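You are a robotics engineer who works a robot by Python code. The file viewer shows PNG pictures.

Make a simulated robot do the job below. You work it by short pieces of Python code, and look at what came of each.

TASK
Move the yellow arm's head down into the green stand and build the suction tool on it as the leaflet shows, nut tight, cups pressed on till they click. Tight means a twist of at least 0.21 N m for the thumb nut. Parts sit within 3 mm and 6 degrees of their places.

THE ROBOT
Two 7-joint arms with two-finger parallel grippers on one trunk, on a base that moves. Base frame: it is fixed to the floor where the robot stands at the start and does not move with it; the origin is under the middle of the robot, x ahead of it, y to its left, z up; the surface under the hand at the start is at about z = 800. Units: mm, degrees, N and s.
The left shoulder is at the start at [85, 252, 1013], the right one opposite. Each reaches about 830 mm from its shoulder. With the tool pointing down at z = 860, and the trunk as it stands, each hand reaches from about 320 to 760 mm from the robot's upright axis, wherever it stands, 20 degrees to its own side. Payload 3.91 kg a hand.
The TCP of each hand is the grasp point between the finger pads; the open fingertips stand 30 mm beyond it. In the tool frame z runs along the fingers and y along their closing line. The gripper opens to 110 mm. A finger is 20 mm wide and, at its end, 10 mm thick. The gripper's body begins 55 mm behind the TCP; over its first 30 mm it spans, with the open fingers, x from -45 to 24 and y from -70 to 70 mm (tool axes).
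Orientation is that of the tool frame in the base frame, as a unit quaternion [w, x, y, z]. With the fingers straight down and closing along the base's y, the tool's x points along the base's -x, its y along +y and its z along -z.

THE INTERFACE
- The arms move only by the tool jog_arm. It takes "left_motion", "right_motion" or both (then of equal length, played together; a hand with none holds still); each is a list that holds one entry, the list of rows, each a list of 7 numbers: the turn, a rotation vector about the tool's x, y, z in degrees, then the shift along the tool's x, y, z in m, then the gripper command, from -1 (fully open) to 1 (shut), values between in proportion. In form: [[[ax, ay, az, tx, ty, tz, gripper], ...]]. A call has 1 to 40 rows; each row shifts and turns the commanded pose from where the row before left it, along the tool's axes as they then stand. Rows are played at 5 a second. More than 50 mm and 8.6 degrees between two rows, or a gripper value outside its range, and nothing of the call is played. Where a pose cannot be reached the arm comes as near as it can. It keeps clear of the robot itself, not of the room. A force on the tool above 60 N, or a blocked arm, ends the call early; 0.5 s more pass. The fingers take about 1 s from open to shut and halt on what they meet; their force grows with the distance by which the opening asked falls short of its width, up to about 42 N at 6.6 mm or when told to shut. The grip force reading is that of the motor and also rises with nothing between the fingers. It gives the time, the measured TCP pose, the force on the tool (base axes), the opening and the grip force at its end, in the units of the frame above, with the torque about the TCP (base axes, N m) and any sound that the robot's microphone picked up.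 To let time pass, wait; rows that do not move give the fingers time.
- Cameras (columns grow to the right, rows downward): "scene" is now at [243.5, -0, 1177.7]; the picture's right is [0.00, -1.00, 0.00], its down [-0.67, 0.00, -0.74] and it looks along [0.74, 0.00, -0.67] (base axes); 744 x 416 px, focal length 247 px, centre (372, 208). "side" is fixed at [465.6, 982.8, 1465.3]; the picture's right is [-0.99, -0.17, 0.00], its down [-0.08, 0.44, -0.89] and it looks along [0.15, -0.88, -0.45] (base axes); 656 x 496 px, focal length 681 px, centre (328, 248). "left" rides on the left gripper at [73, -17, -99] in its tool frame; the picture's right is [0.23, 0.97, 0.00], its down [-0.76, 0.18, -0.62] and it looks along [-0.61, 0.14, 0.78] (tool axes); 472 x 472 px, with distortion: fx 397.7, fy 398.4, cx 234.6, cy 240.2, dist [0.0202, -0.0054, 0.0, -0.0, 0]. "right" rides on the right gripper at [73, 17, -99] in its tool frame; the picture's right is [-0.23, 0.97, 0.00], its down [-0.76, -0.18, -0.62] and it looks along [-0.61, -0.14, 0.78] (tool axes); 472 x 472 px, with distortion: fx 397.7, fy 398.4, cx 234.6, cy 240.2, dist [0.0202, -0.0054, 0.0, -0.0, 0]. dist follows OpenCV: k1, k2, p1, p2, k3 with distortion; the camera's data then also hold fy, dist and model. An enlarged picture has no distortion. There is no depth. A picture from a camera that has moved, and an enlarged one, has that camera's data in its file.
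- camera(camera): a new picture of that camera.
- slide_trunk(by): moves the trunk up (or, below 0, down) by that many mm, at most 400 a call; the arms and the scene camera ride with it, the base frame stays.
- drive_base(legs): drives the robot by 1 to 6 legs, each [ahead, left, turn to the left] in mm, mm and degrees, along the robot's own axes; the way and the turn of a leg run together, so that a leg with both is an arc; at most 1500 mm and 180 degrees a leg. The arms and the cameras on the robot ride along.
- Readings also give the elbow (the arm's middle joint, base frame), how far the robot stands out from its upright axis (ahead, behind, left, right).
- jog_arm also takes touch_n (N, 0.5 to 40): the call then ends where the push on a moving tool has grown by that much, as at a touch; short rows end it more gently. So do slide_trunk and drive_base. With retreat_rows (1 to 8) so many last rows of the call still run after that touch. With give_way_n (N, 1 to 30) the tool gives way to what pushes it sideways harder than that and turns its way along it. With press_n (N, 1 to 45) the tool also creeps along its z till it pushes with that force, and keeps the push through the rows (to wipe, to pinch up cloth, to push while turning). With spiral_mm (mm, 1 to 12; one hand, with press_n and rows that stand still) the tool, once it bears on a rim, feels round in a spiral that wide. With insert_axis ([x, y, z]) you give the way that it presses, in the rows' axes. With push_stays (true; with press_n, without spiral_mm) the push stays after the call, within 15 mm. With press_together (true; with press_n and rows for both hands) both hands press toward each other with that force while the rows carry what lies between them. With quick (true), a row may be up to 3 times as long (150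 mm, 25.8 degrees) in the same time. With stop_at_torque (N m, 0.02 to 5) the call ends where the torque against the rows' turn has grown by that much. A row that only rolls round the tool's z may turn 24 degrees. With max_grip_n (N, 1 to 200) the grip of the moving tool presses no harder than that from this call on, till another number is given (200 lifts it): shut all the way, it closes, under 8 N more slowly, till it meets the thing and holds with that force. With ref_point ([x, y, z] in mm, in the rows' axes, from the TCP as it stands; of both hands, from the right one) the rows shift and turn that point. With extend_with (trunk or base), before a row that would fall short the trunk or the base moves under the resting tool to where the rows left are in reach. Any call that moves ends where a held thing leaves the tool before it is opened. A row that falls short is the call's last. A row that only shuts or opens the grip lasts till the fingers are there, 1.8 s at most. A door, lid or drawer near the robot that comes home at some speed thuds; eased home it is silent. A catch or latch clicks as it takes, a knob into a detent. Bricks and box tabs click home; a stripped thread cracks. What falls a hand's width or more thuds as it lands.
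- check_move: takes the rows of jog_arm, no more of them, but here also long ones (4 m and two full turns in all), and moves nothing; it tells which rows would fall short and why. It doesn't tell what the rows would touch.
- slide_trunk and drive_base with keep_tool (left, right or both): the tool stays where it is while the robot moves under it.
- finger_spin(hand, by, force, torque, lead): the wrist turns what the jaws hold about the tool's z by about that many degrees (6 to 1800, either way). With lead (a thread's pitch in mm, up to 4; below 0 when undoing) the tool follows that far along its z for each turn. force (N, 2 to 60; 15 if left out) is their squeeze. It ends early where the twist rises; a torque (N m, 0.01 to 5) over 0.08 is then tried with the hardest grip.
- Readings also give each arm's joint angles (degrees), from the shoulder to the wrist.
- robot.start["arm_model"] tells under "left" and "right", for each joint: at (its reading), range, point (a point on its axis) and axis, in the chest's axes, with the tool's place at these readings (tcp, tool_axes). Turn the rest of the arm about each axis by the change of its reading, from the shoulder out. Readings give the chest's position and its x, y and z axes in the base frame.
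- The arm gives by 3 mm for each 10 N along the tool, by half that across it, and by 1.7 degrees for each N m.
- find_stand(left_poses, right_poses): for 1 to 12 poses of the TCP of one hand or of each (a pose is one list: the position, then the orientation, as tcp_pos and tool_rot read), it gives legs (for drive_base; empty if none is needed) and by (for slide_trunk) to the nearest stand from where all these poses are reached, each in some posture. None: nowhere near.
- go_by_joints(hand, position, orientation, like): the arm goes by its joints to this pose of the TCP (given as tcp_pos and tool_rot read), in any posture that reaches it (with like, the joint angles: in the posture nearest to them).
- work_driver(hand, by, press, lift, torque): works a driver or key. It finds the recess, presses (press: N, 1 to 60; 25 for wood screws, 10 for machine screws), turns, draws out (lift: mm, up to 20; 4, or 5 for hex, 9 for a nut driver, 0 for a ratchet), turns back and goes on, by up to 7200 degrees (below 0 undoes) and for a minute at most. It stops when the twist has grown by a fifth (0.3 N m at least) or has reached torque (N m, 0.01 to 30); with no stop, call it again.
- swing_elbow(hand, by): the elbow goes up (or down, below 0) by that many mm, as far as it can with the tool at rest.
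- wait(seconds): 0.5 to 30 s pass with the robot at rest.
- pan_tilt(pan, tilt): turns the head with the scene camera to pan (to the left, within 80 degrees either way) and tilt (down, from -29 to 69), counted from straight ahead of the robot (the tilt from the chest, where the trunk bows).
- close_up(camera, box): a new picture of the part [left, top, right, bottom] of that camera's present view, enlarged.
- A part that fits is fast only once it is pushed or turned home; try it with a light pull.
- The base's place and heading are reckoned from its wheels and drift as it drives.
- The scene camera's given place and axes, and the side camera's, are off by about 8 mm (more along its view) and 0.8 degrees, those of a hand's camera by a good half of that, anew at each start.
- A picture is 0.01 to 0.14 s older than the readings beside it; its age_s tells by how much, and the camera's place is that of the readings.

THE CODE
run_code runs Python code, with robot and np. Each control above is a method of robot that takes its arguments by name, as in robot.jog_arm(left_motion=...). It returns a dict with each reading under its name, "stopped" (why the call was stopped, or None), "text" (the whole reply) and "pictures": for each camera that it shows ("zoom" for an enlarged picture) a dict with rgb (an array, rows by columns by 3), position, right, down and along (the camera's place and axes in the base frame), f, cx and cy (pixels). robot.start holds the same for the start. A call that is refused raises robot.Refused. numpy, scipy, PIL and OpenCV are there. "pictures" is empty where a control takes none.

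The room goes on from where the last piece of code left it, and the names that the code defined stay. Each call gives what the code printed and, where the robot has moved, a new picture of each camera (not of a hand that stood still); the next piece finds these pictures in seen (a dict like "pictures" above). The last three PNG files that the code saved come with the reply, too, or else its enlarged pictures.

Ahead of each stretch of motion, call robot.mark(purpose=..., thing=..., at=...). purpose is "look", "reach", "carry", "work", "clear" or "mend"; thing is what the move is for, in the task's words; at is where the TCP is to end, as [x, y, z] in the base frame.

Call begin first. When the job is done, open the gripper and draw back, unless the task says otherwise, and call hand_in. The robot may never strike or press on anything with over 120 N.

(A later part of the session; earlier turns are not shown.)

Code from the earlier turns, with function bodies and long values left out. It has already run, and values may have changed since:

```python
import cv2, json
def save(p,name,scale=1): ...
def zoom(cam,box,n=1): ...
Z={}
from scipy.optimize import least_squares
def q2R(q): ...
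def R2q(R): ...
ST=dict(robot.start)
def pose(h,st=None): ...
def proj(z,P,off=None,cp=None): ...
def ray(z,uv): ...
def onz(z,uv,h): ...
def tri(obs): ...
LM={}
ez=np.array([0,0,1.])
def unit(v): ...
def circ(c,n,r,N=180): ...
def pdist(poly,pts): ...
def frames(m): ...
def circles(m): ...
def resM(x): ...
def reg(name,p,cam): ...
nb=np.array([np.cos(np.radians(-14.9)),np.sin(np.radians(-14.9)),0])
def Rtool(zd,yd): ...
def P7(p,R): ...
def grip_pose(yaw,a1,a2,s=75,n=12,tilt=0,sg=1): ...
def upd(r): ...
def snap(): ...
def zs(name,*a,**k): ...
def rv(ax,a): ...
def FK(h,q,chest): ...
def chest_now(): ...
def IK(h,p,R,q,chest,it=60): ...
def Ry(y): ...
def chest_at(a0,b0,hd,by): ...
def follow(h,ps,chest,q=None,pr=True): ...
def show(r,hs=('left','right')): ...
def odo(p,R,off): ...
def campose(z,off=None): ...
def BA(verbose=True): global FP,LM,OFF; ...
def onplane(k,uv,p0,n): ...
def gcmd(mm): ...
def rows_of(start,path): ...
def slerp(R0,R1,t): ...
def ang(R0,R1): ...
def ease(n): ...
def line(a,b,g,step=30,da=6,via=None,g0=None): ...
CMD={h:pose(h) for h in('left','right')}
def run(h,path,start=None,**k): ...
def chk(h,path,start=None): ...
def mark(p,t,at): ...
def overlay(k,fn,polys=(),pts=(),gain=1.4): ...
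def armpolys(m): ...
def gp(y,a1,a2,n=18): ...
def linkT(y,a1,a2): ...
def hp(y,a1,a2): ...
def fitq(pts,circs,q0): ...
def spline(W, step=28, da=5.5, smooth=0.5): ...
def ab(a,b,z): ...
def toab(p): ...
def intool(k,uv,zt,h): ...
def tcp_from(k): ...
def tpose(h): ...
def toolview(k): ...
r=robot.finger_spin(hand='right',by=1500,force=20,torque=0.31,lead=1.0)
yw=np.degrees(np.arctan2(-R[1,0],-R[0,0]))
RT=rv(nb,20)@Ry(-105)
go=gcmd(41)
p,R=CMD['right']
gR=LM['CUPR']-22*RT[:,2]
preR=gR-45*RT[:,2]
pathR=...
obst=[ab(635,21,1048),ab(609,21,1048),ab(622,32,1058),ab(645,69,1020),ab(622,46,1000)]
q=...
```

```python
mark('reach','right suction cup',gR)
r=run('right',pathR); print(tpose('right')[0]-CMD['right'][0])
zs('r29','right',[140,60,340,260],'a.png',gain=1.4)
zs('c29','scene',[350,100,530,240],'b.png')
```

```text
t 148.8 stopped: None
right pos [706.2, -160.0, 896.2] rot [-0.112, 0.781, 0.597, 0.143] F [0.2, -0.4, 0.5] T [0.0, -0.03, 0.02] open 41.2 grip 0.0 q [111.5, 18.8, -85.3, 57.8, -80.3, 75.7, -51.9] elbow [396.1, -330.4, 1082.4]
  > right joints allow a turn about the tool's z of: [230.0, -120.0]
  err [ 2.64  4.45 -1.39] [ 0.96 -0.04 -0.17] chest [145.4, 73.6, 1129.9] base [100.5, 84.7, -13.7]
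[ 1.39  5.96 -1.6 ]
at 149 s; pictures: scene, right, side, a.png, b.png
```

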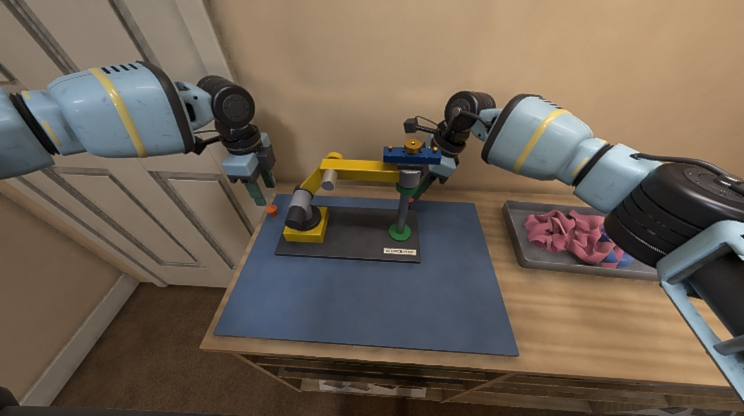

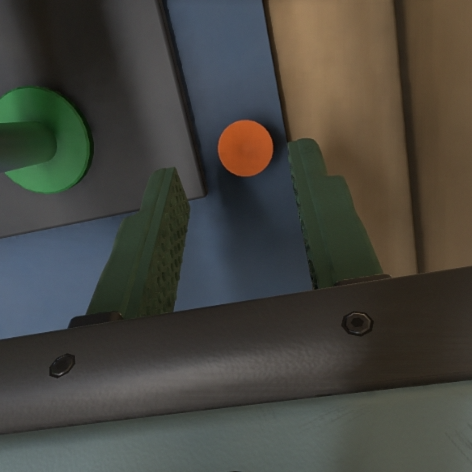

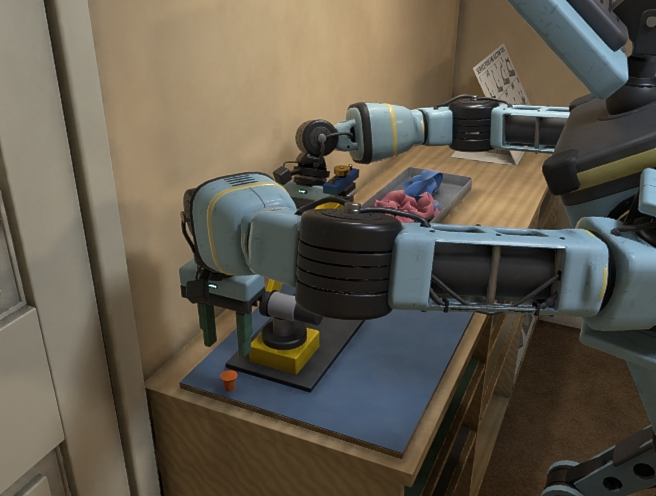

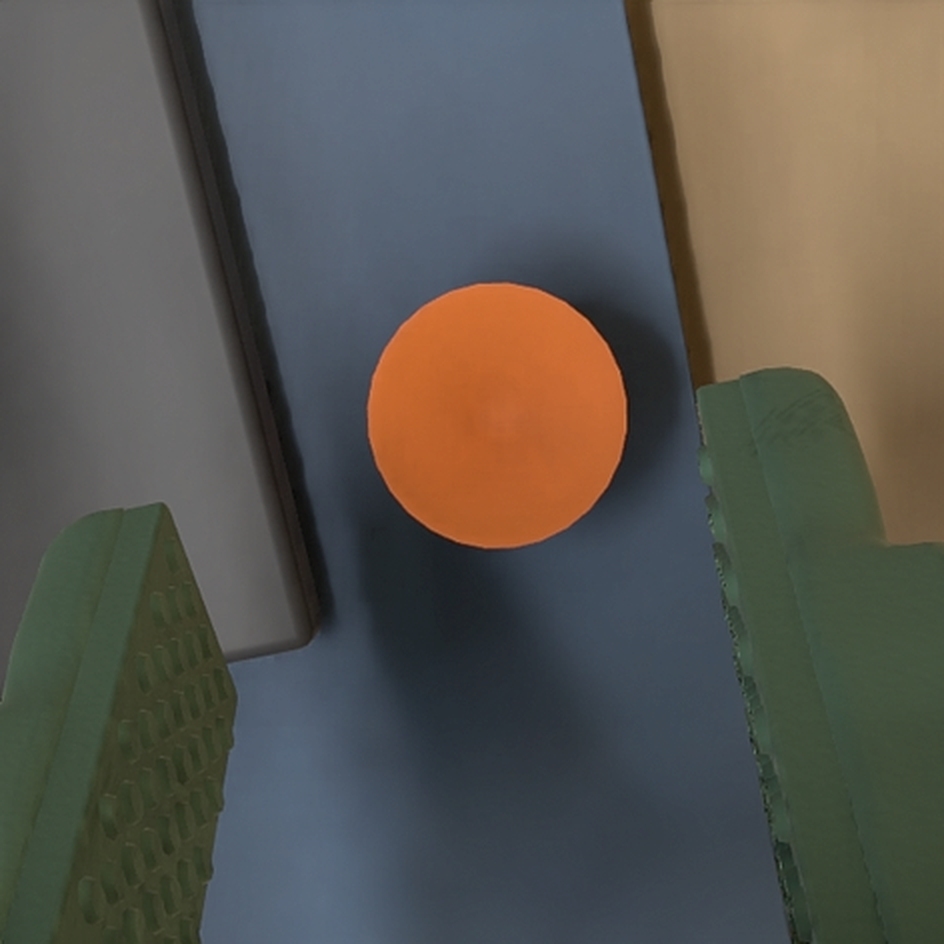

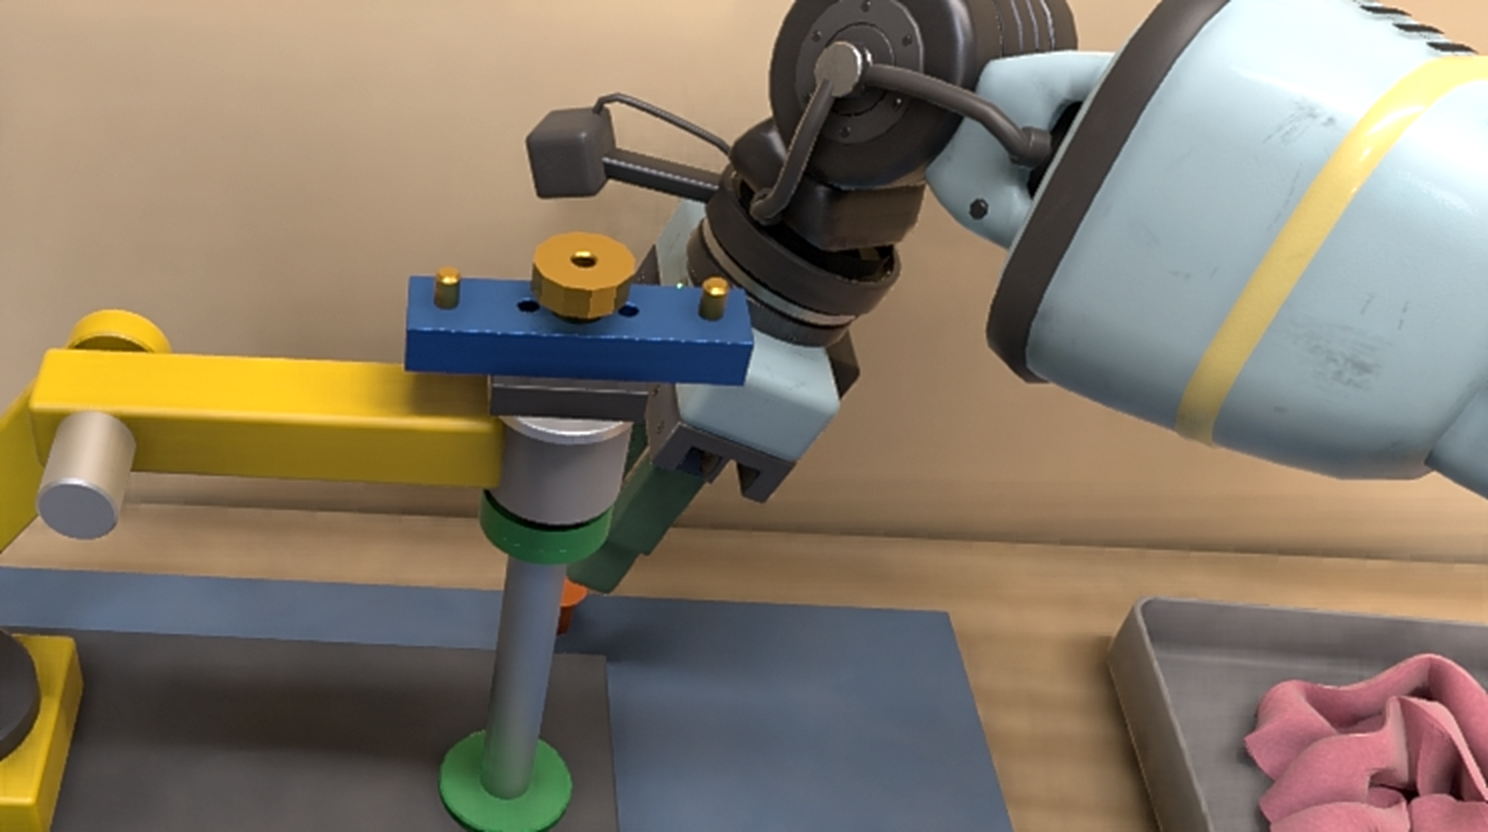

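```python
def rim(k,thr=0.72):
    a=Z[k]['rgb'].astype(float); s=a[...,0]-a[...,2]; s=s*((a[...,0]>1.7*a[...,1]))
    m=(s>thr*np.percentile(s[s>0.5*s.max()],50)).astype(np.uint8)
    cs,_=cv2.findContours(m,cv2.RETR_EXTERNAL,cv2.CHAIN_APPROX_NONE); c=max(cs,key=cv2.contourArea)[:,0]
    return (c+.5)*Z[k]['sc']
def fitrim(k,h,thr=0.6):
    P=np.array([onz(k,uv,h) for uv in rim(k,thr)])
    s=least_squares(lambda x:np.linalg.norm(P[:,:2]-x[:2],axis=1)-x[2],np.r_[P[:,:2].mean(0),12],loss='cauchy',f_scale=.1); return np.r_[s.x[:2],h],s.x[2]
c,rad=fitrim('r29',834.6); print(c,rad,LM['CUPR']); print(fitrim('l28',834.4,.75),LM['CUPL'])
CMD['right']=tpose('right'); p,R=CMD['right']; print(R.T@(c-p))
g=c-RT@np.array([0.3,0.4,21.5])
r=run('right',line((p,R),(g,RT),gcmd(36),step=9)); print(tpose('right')[0]-CMD['right'][0])
zs('r30','right',[140,90,340,290],'a.png',gain=1.4)
c,rad=fitrim('r30',834.6); p,R=tpose('right'); print(c,rad,R.T@(c-p))
zs('c30','scene',[370,130,500,225],'b.png')
```

```text
[ 712.46 -141.32  834.6 ] 12.281986564512753 [ 709.46 -142.31  834.63]
(array([742.89, 200.42, 834.4 ]), np.float64(12.224066904492956)) [741.86 200.75 834.32]
[-4.62  3.   63.96]
t 150.1 stopped: None
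right pos [709.9, -150.6, 854.1] rot [-0.103, 0.782, 0.599, 0.139] F [0.1, -0.8, -0.2] T [-0.01, 0.01, -0.03] open 35.8 grip 0.1 q [108.2, 16.0, -86.6, 54.1, -82.4, 72.3, -53.5] elbow [401.9, -312.7, 1063.1]
  > right joints allow a turn about the tool's z of: [230.0, -110.0]
  err [-0.21 -2.   -0.6 ] [-0.17 -0.31 -0.16] chest [145.4, 73.6, 1129.8] base [100.4, 84.7, -13.7]
[-0.89 -1.84 -1.77]
[ 711.92 -142.1   834.6 ] 12.252170880715166 [ 1.98  0.33 20.22]
at 150 s; pictures: scene, right, side, a.png, b.png
```

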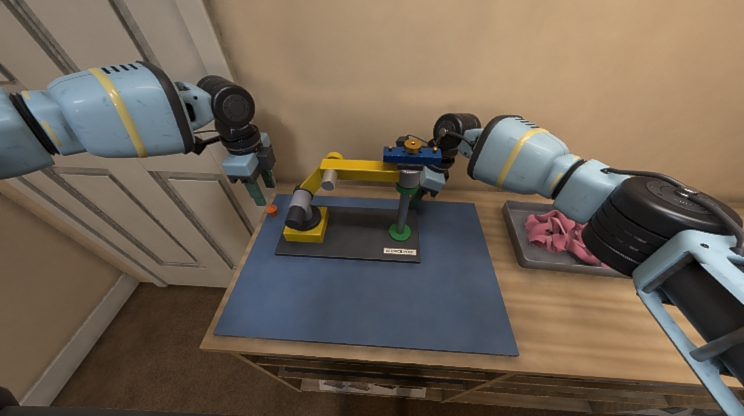

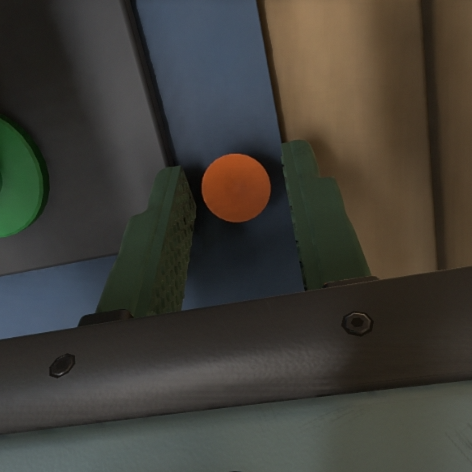

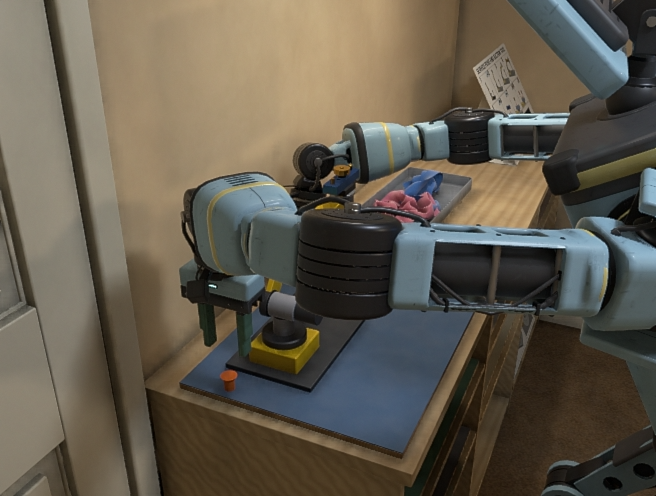

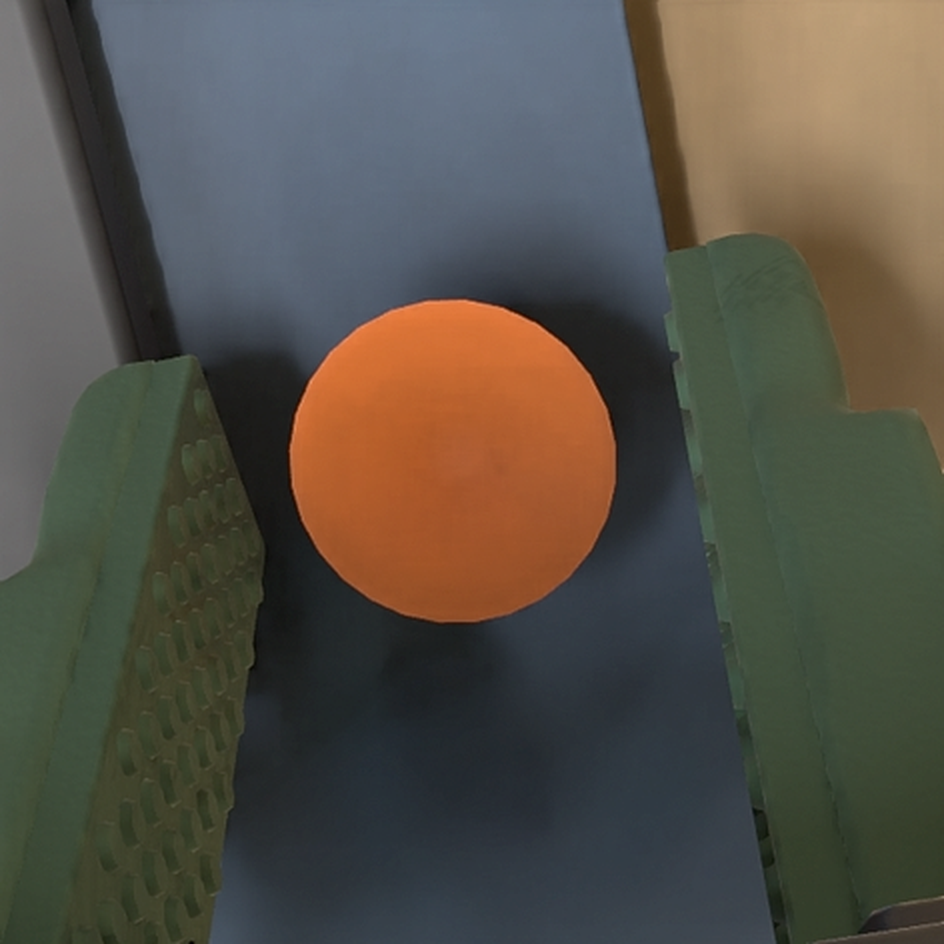

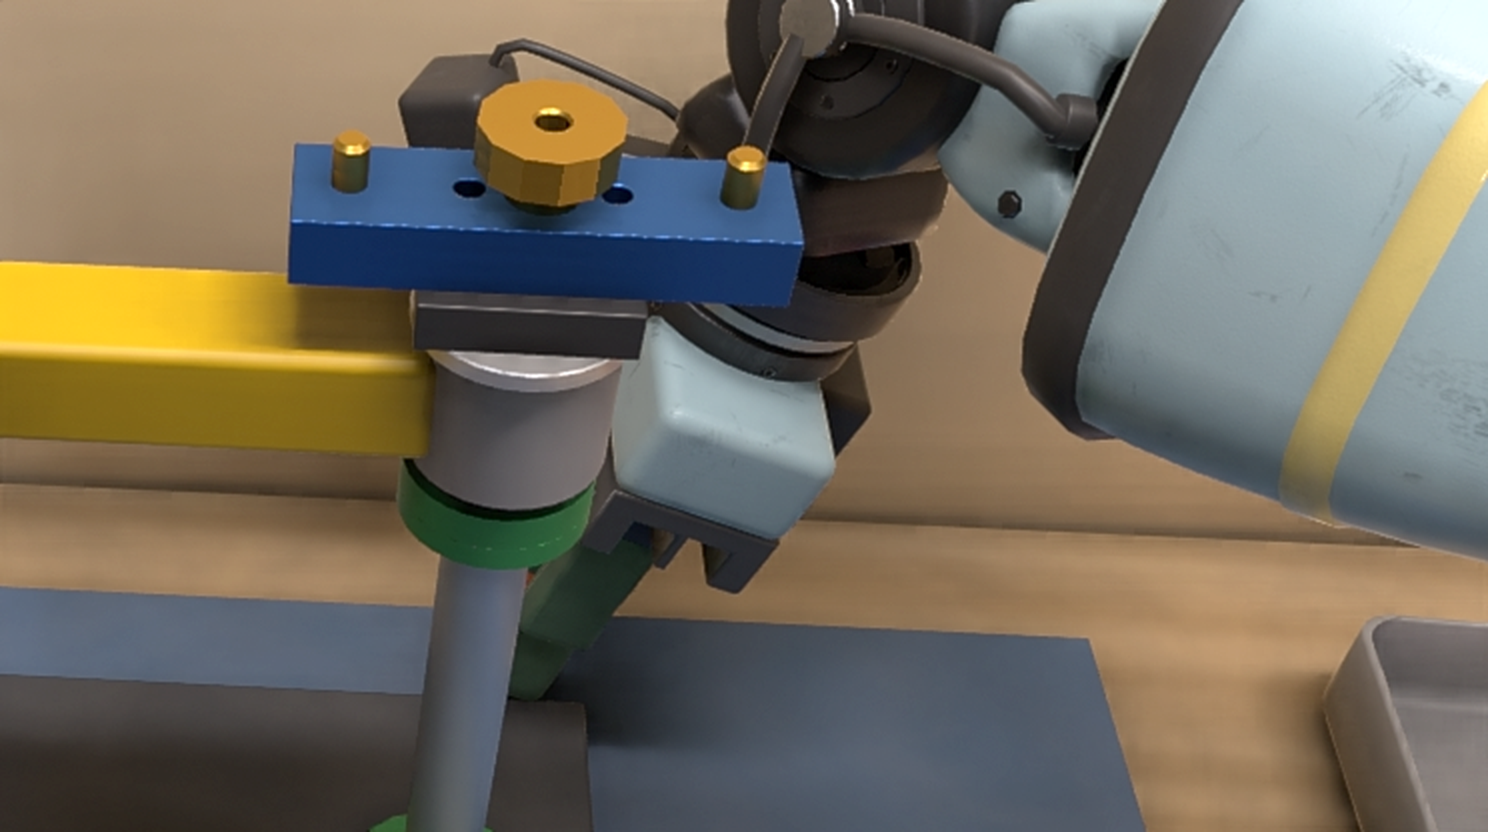

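```python
r=run('right',[(*CMD['right'],1)],max_grip_n=30)
zs('r31','right',[140,90,340,290],'a.png',gain=1.4)
c,rad=fitrim('r31',834.6); p,R=tpose('right'); CUPT=R.T@(c-p); print(c,rad,CUPT)
if 20<ST['right_opening']<26 and abs(rad-12.25)<.3:
    p,R=CMD['right']; pa=toab(p); t=ab(621.7,32.2,1097)-RT@CUPT
    mark('carry','right suction cup',t-[0,0,25])
    path=spline([(p,R,1),(p+[0,0,30],R,1),(ab(718,5,1020),R,1),(ab(680,12,1116),R,1),(t,R,1)],step=25,smooth=0.8)
    r=run('right',path)
    zs('r32','right',[120,50,360,290],'a.png',gain=1.3)
    zs('c32','scene',[375,105,499,175],'b.png')
    zs('s32','side',[290,125,400,208],'c.png')
```

```text
t 151.1 stopped: None
right pos [710.1, -150.6, 854.4] rot [-0.103, 0.782, 0.599, 0.139] F [0.2, -0.5, 0.3] T [0.05, 0.02, 0.0] open 22.3 grip 26.8 q [108.2, 16.0, -86.6, 54.2, -82.4, 72.3, -53.5] elbow [401.9, -312.7, 1063.1]
  > left_mean force: [-0.06, 0.13, -0.06]
  > right_mean force: [-0.01, -0.28, 0.06]
  > right joints allow a turn about the tool's z of: [230.0, -110.0]
  err [-0.01 -2.   -0.3 ] [-0.17 -0.31 -0.16] chest [145.4, 73.6, 1129.8] base [100.4, 84.7, -13.7]
[ 711.84 -141.99  834.6 ] 12.238024632928054 [ 1.99  0.22 20.44]
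t 154.4 stopped: None
right pos [606.5, -140.6, 1114.3] rot [-0.103, 0.782, 0.599, 0.139] F [0.4, -0.4, -0.9] T [0.01, -0.01, 0.01] open 22.3 grip 26.8 q [130.5, 29.5, -78.1, 83.9, -70.7, 91.4, -29.7] elbow [358.7, -379.8, 1193.7]
  > right joints allow a turn about the tool's z of: [210.0, -140.0]
  err [-0.08 -3.35 -1.22] [-0.17 -0.31 -0.16] chest [144.4, 72.0, 1129.2] base [100.4, 84.7, -13.7]
at 154 s; pictures: scene, right, side, a.png, b.png, c.png
```

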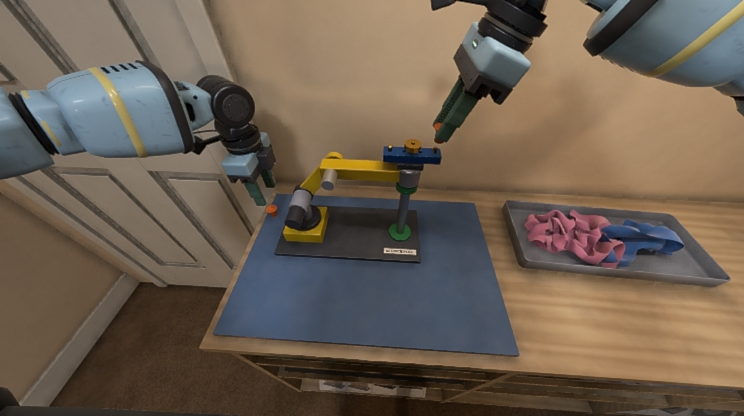

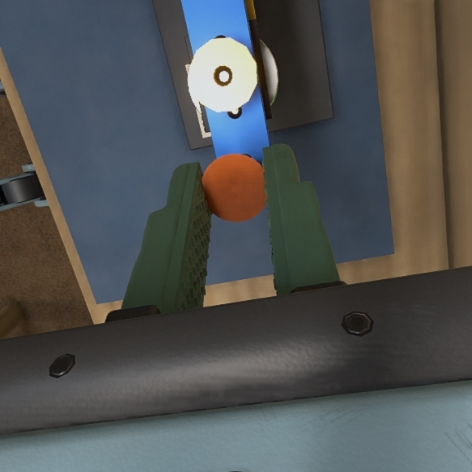

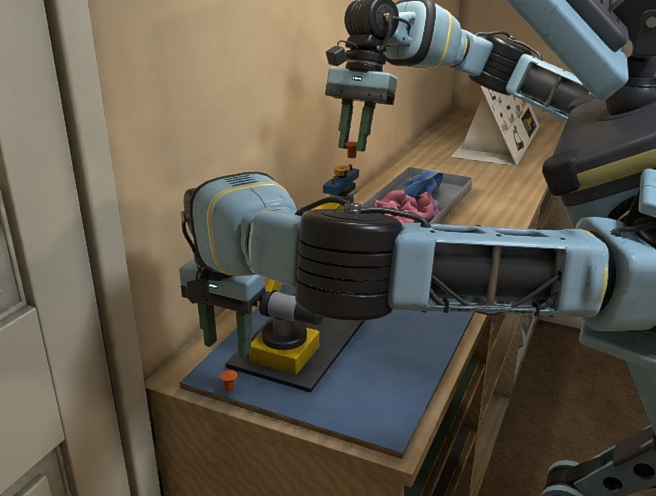

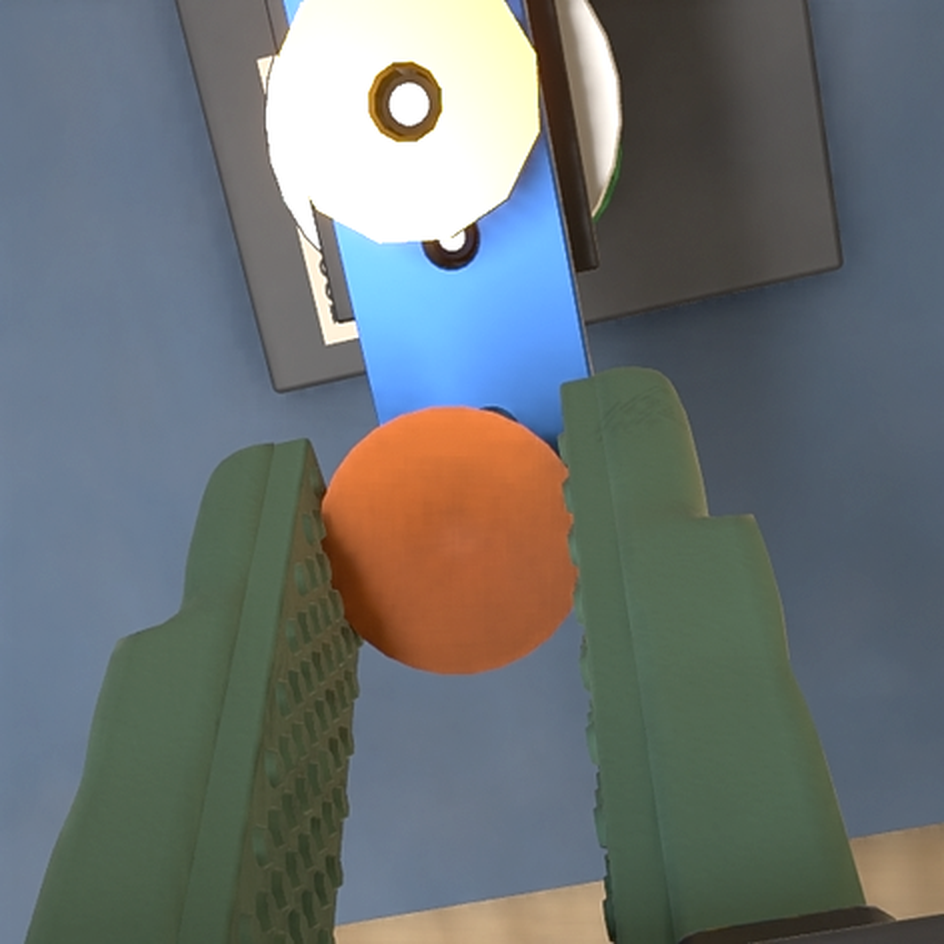

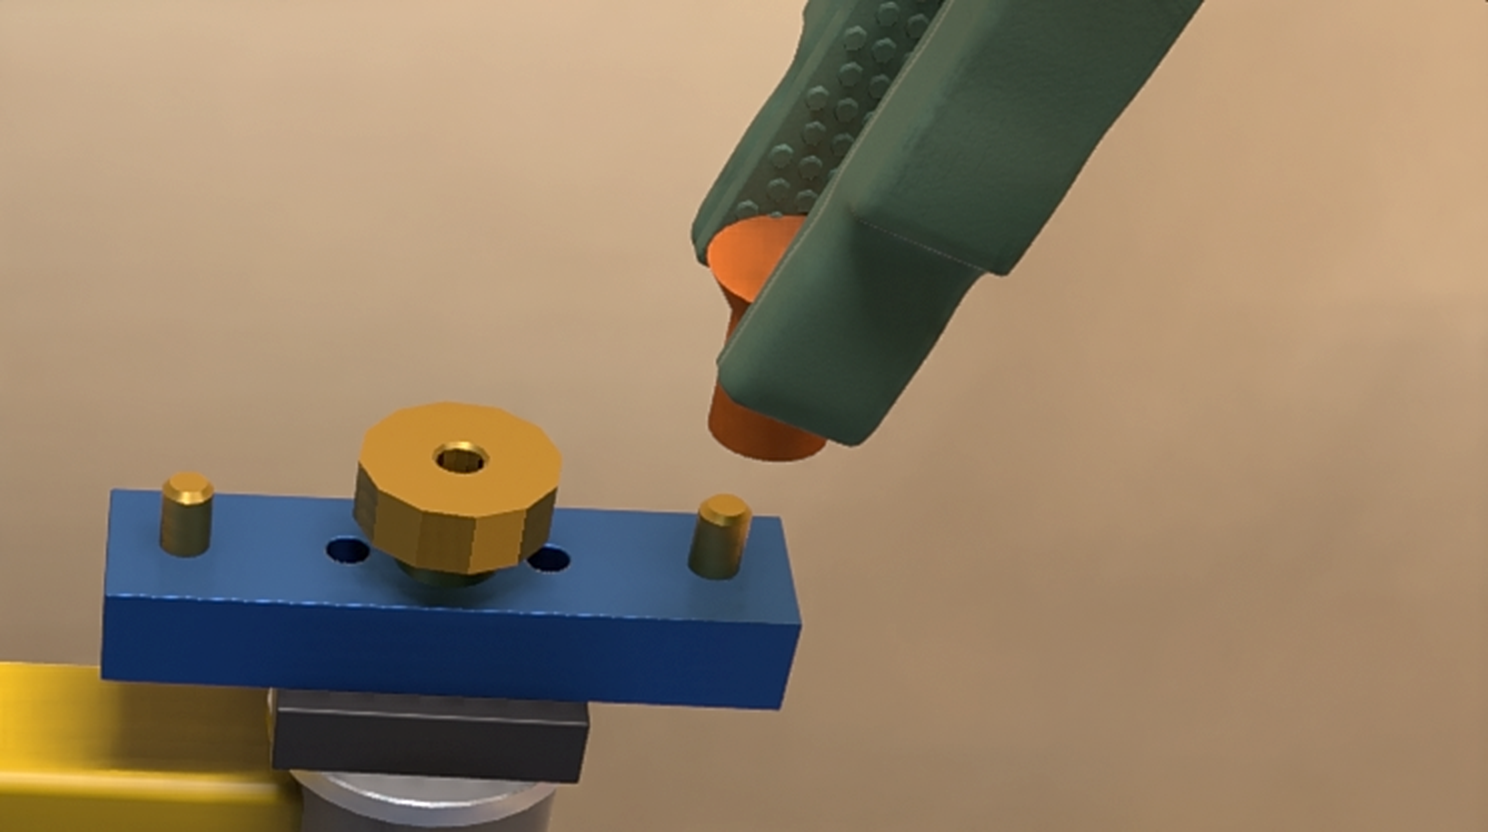

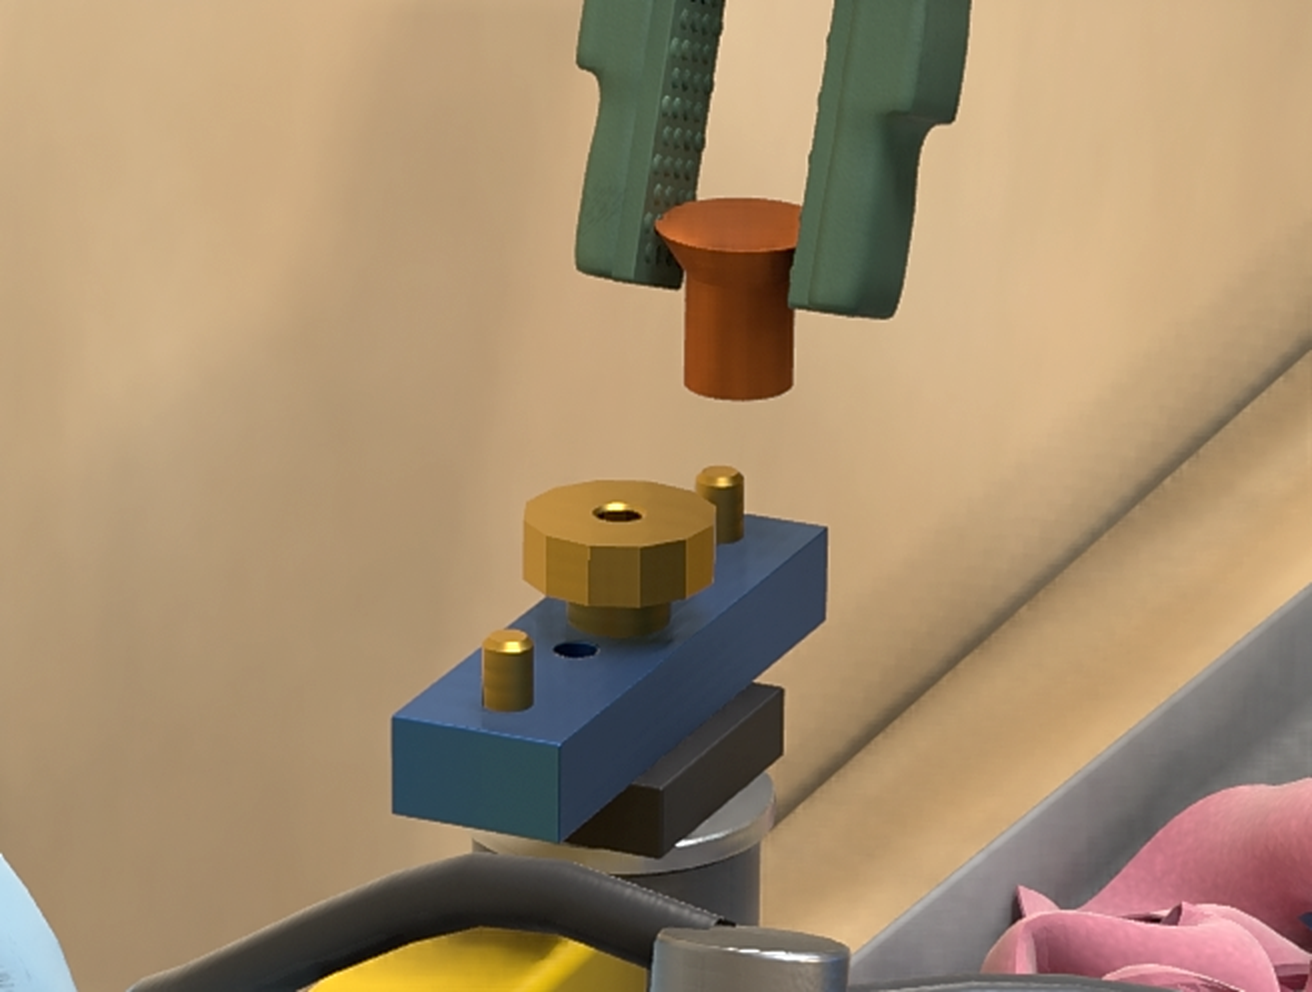

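```python
def fitcirc(obs,x0):
    s=least_squares(lambda x:np.concatenate([pdist(proj(k,circ(x[:3],ez,x[3])),pts) for k,pts in obs]),x0); print('  res',s.fun); return s.x[:3],s.x[3]
NRp=tri([('c32',(727,502)),('s32',(719.5,471))]); NLp=tri([('c32',(188,481)),('s32',(507.5,636))]); print(toab(NRp),toab(NLp))
cb,rb=fitcirc([('c32',[(708,420),(725,447),(775,461),(810,456),(826,441)]),('s32',[(684.5,384),(740,400.5),(793,385),(705,396),(775,397)])],np.r_[NRp+[0,-3,13],8]); print(toab(cb-NRp),rb)
ct,rt=fitcirc([('c32',[(707,258),(725,230),(785,215),(722,285),(750,302)]),('s32',[(656,224),(740,198),(740,252),(800,206),(795,246)])],np.r_[cb+[0,0,24],12]); print(toab(ct-cb),rt)
d=toab(NRp-cb)
if np.abs(d[:2]).max()<5:
    p,R=CMD['right']
    r=run('right',line((p,R),(p+ab(d[0],d[1],d[2]+5),R),1,step=3))
    zs('c33','scene',[375,105,499,175],'b.png')
    zs('s33','side',[290,125,400,208],'c.png')
```

```text
[ 622.67   31.67 1058.17] [ 623.35  105.37 1057.76]
  res [-0.29 -0.07 -0.61  0.11 -0.32  0.36  0.02  0.47 -0.16  0.63]
[-1.66 -2.66 12.9 ] 7.871674864350961
  res [ 0.15 -0.69 -0.1   0.56  0.03  0.28  0.31  0.07 -0.01 -1.04]
[-0.1   0.03 23.87] 12.40941009908438
t 155.2 stopped: None
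right pos [607.3, -137.7, 1107.4] rot [-0.103, 0.781, 0.6, 0.139] F [-0.2, -0.9, -0.2] T [0.04, -0.01, 0.0] open 22.3 grip 26.6 q [129.8, 29.3, -78.4, 84.2, -71.3, 90.7, -29.6] elbow [361.3, -380.6, 1186.1]
  > right joints allow a turn about the tool's z of: [210.0, -140.0]
  err [-1.58 -2.6  -0.22] [-0.17 -0.34  0.  ] chest [144.4, 72.0, 1129.2] base [100.5, 84.7, -13.7]
at 155 s; pictures: scene, right, side, b.png, c.png
```

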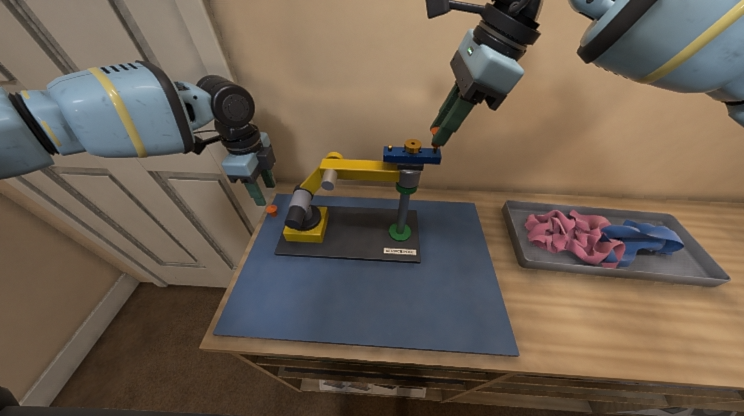

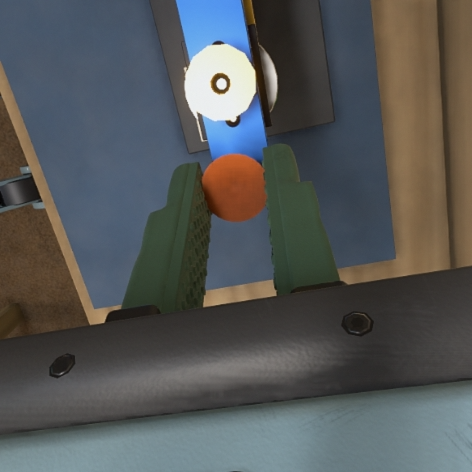

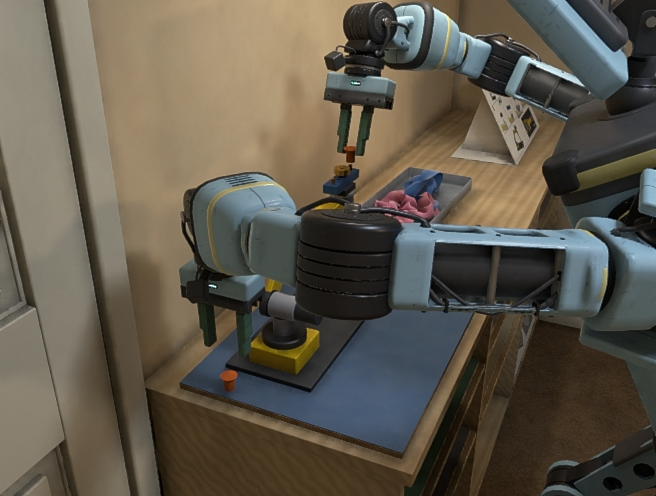

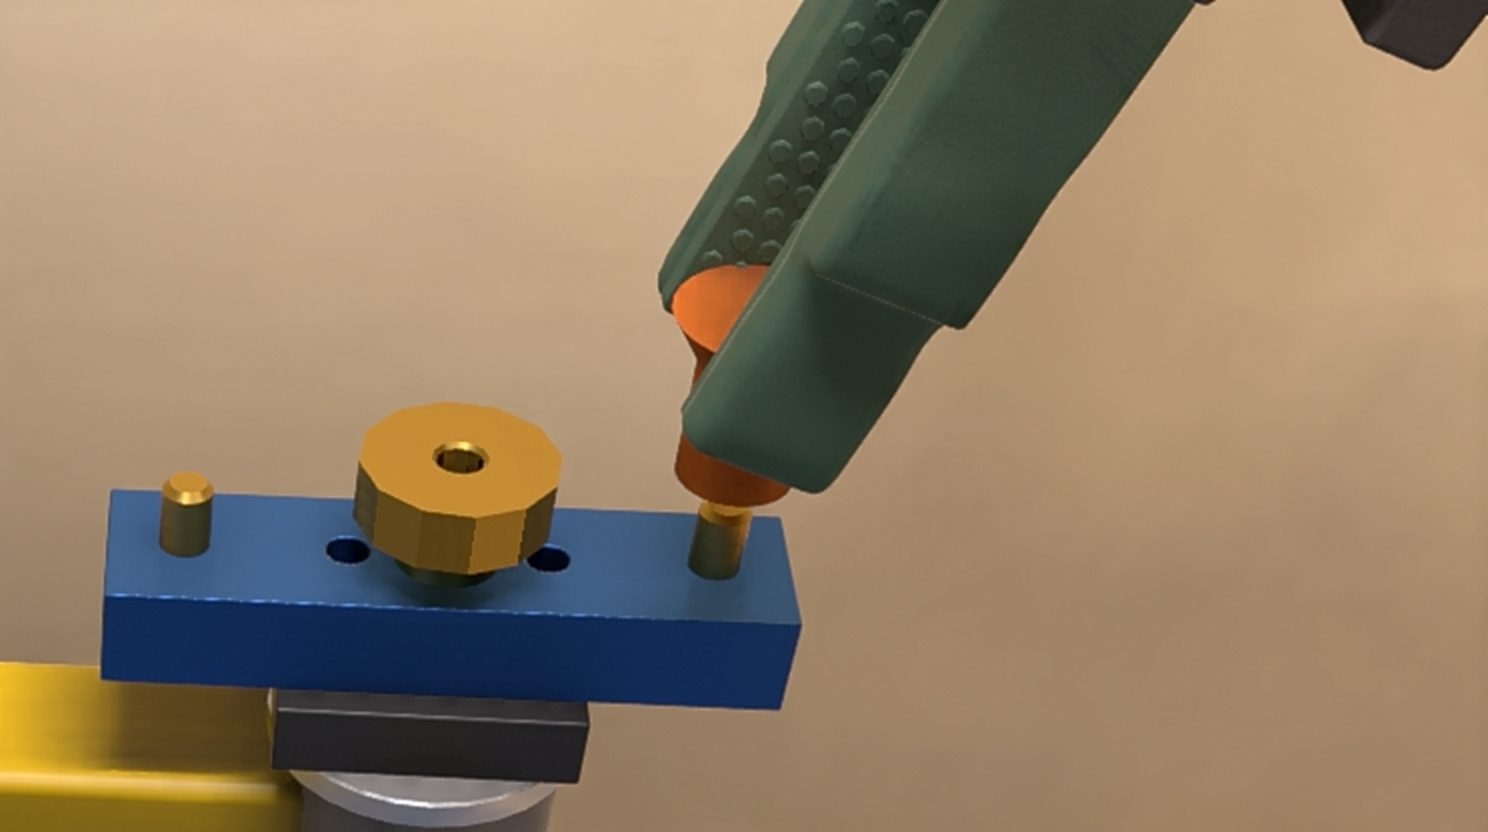

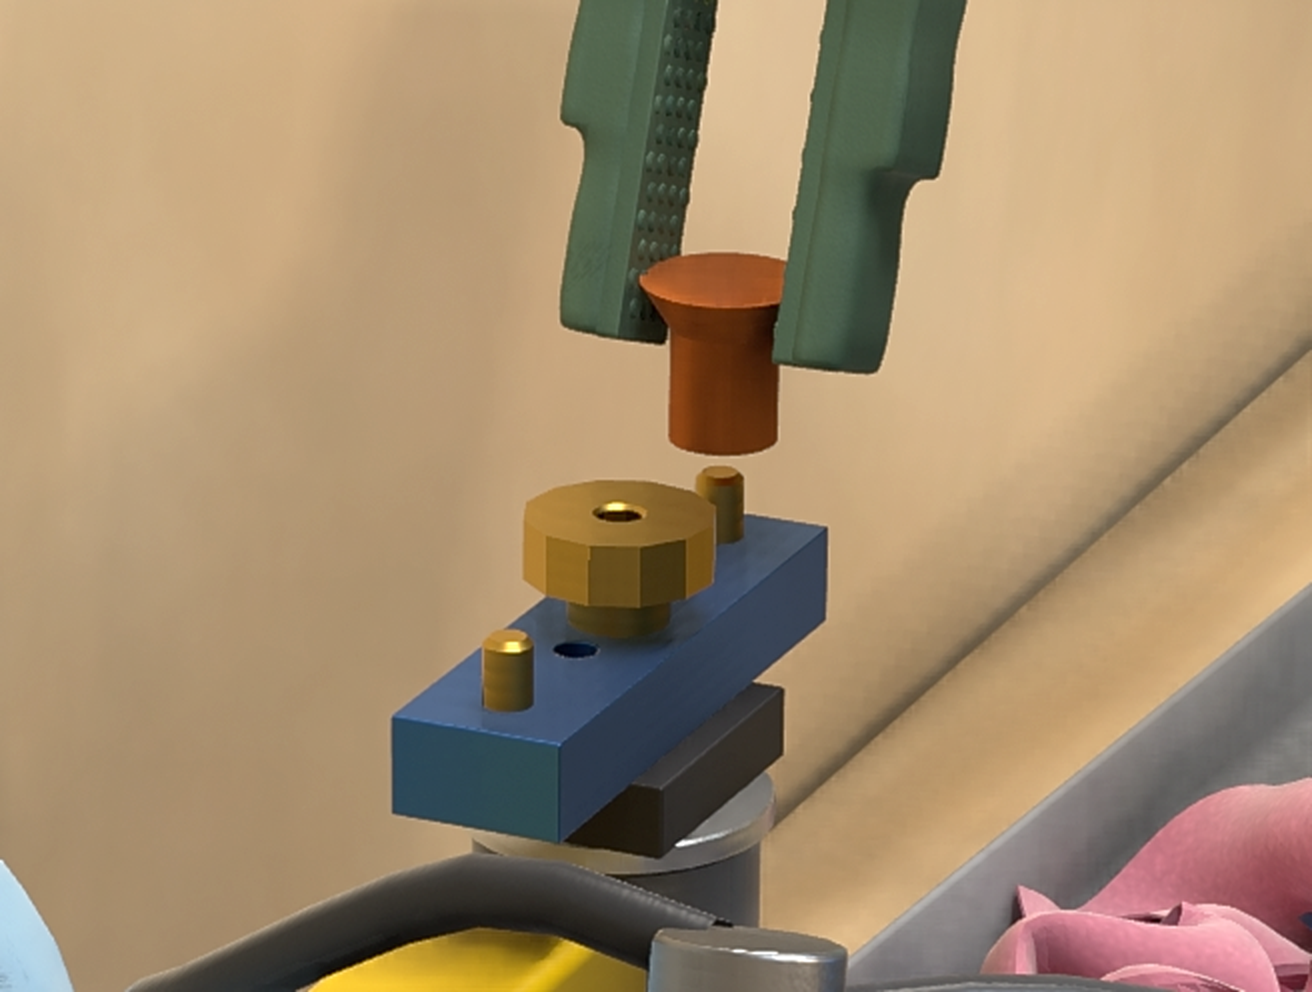

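```python
p,R=CMD['right']; mark('work','right suction cup',p-[0,0,15])
r=run('right',[(p+ab(0.5,0,-dz),R,1) for dz in(2,4,6,8,10,12,14,16)],touch_n=6,max_grip_n=42)
zs('c34','scene',[375,105,499,175],'b.png')
zs('s34','side',[290,125,400,208],'c.png')
```

```text
t 157.2 stopped: None
right pos [608.8, -137.3, 1092.3] rot [-0.104, 0.782, 0.599, 0.138] F [-0.6, -1.5, 1.8] T [-0.01, 0.05, -0.01] open 22.3 grip 40.7 q [128.4, 29.8, -78.8, 85.3, -72.2, 89.5, -29.6] elbow [356.6, -382.0, 1179.3]
  > right joints allow a turn about the tool's z of: [210.0, -140.0]
  > heard: snap
  err [-0.56 -2.07  0.68] [-0.15 -0.15 -0.13] chest [144.3, 72.0, 1129.2] base [100.4, 84.7, -13.7]
at 157 s; pictures: scene, right, side, b.png, c.png
```

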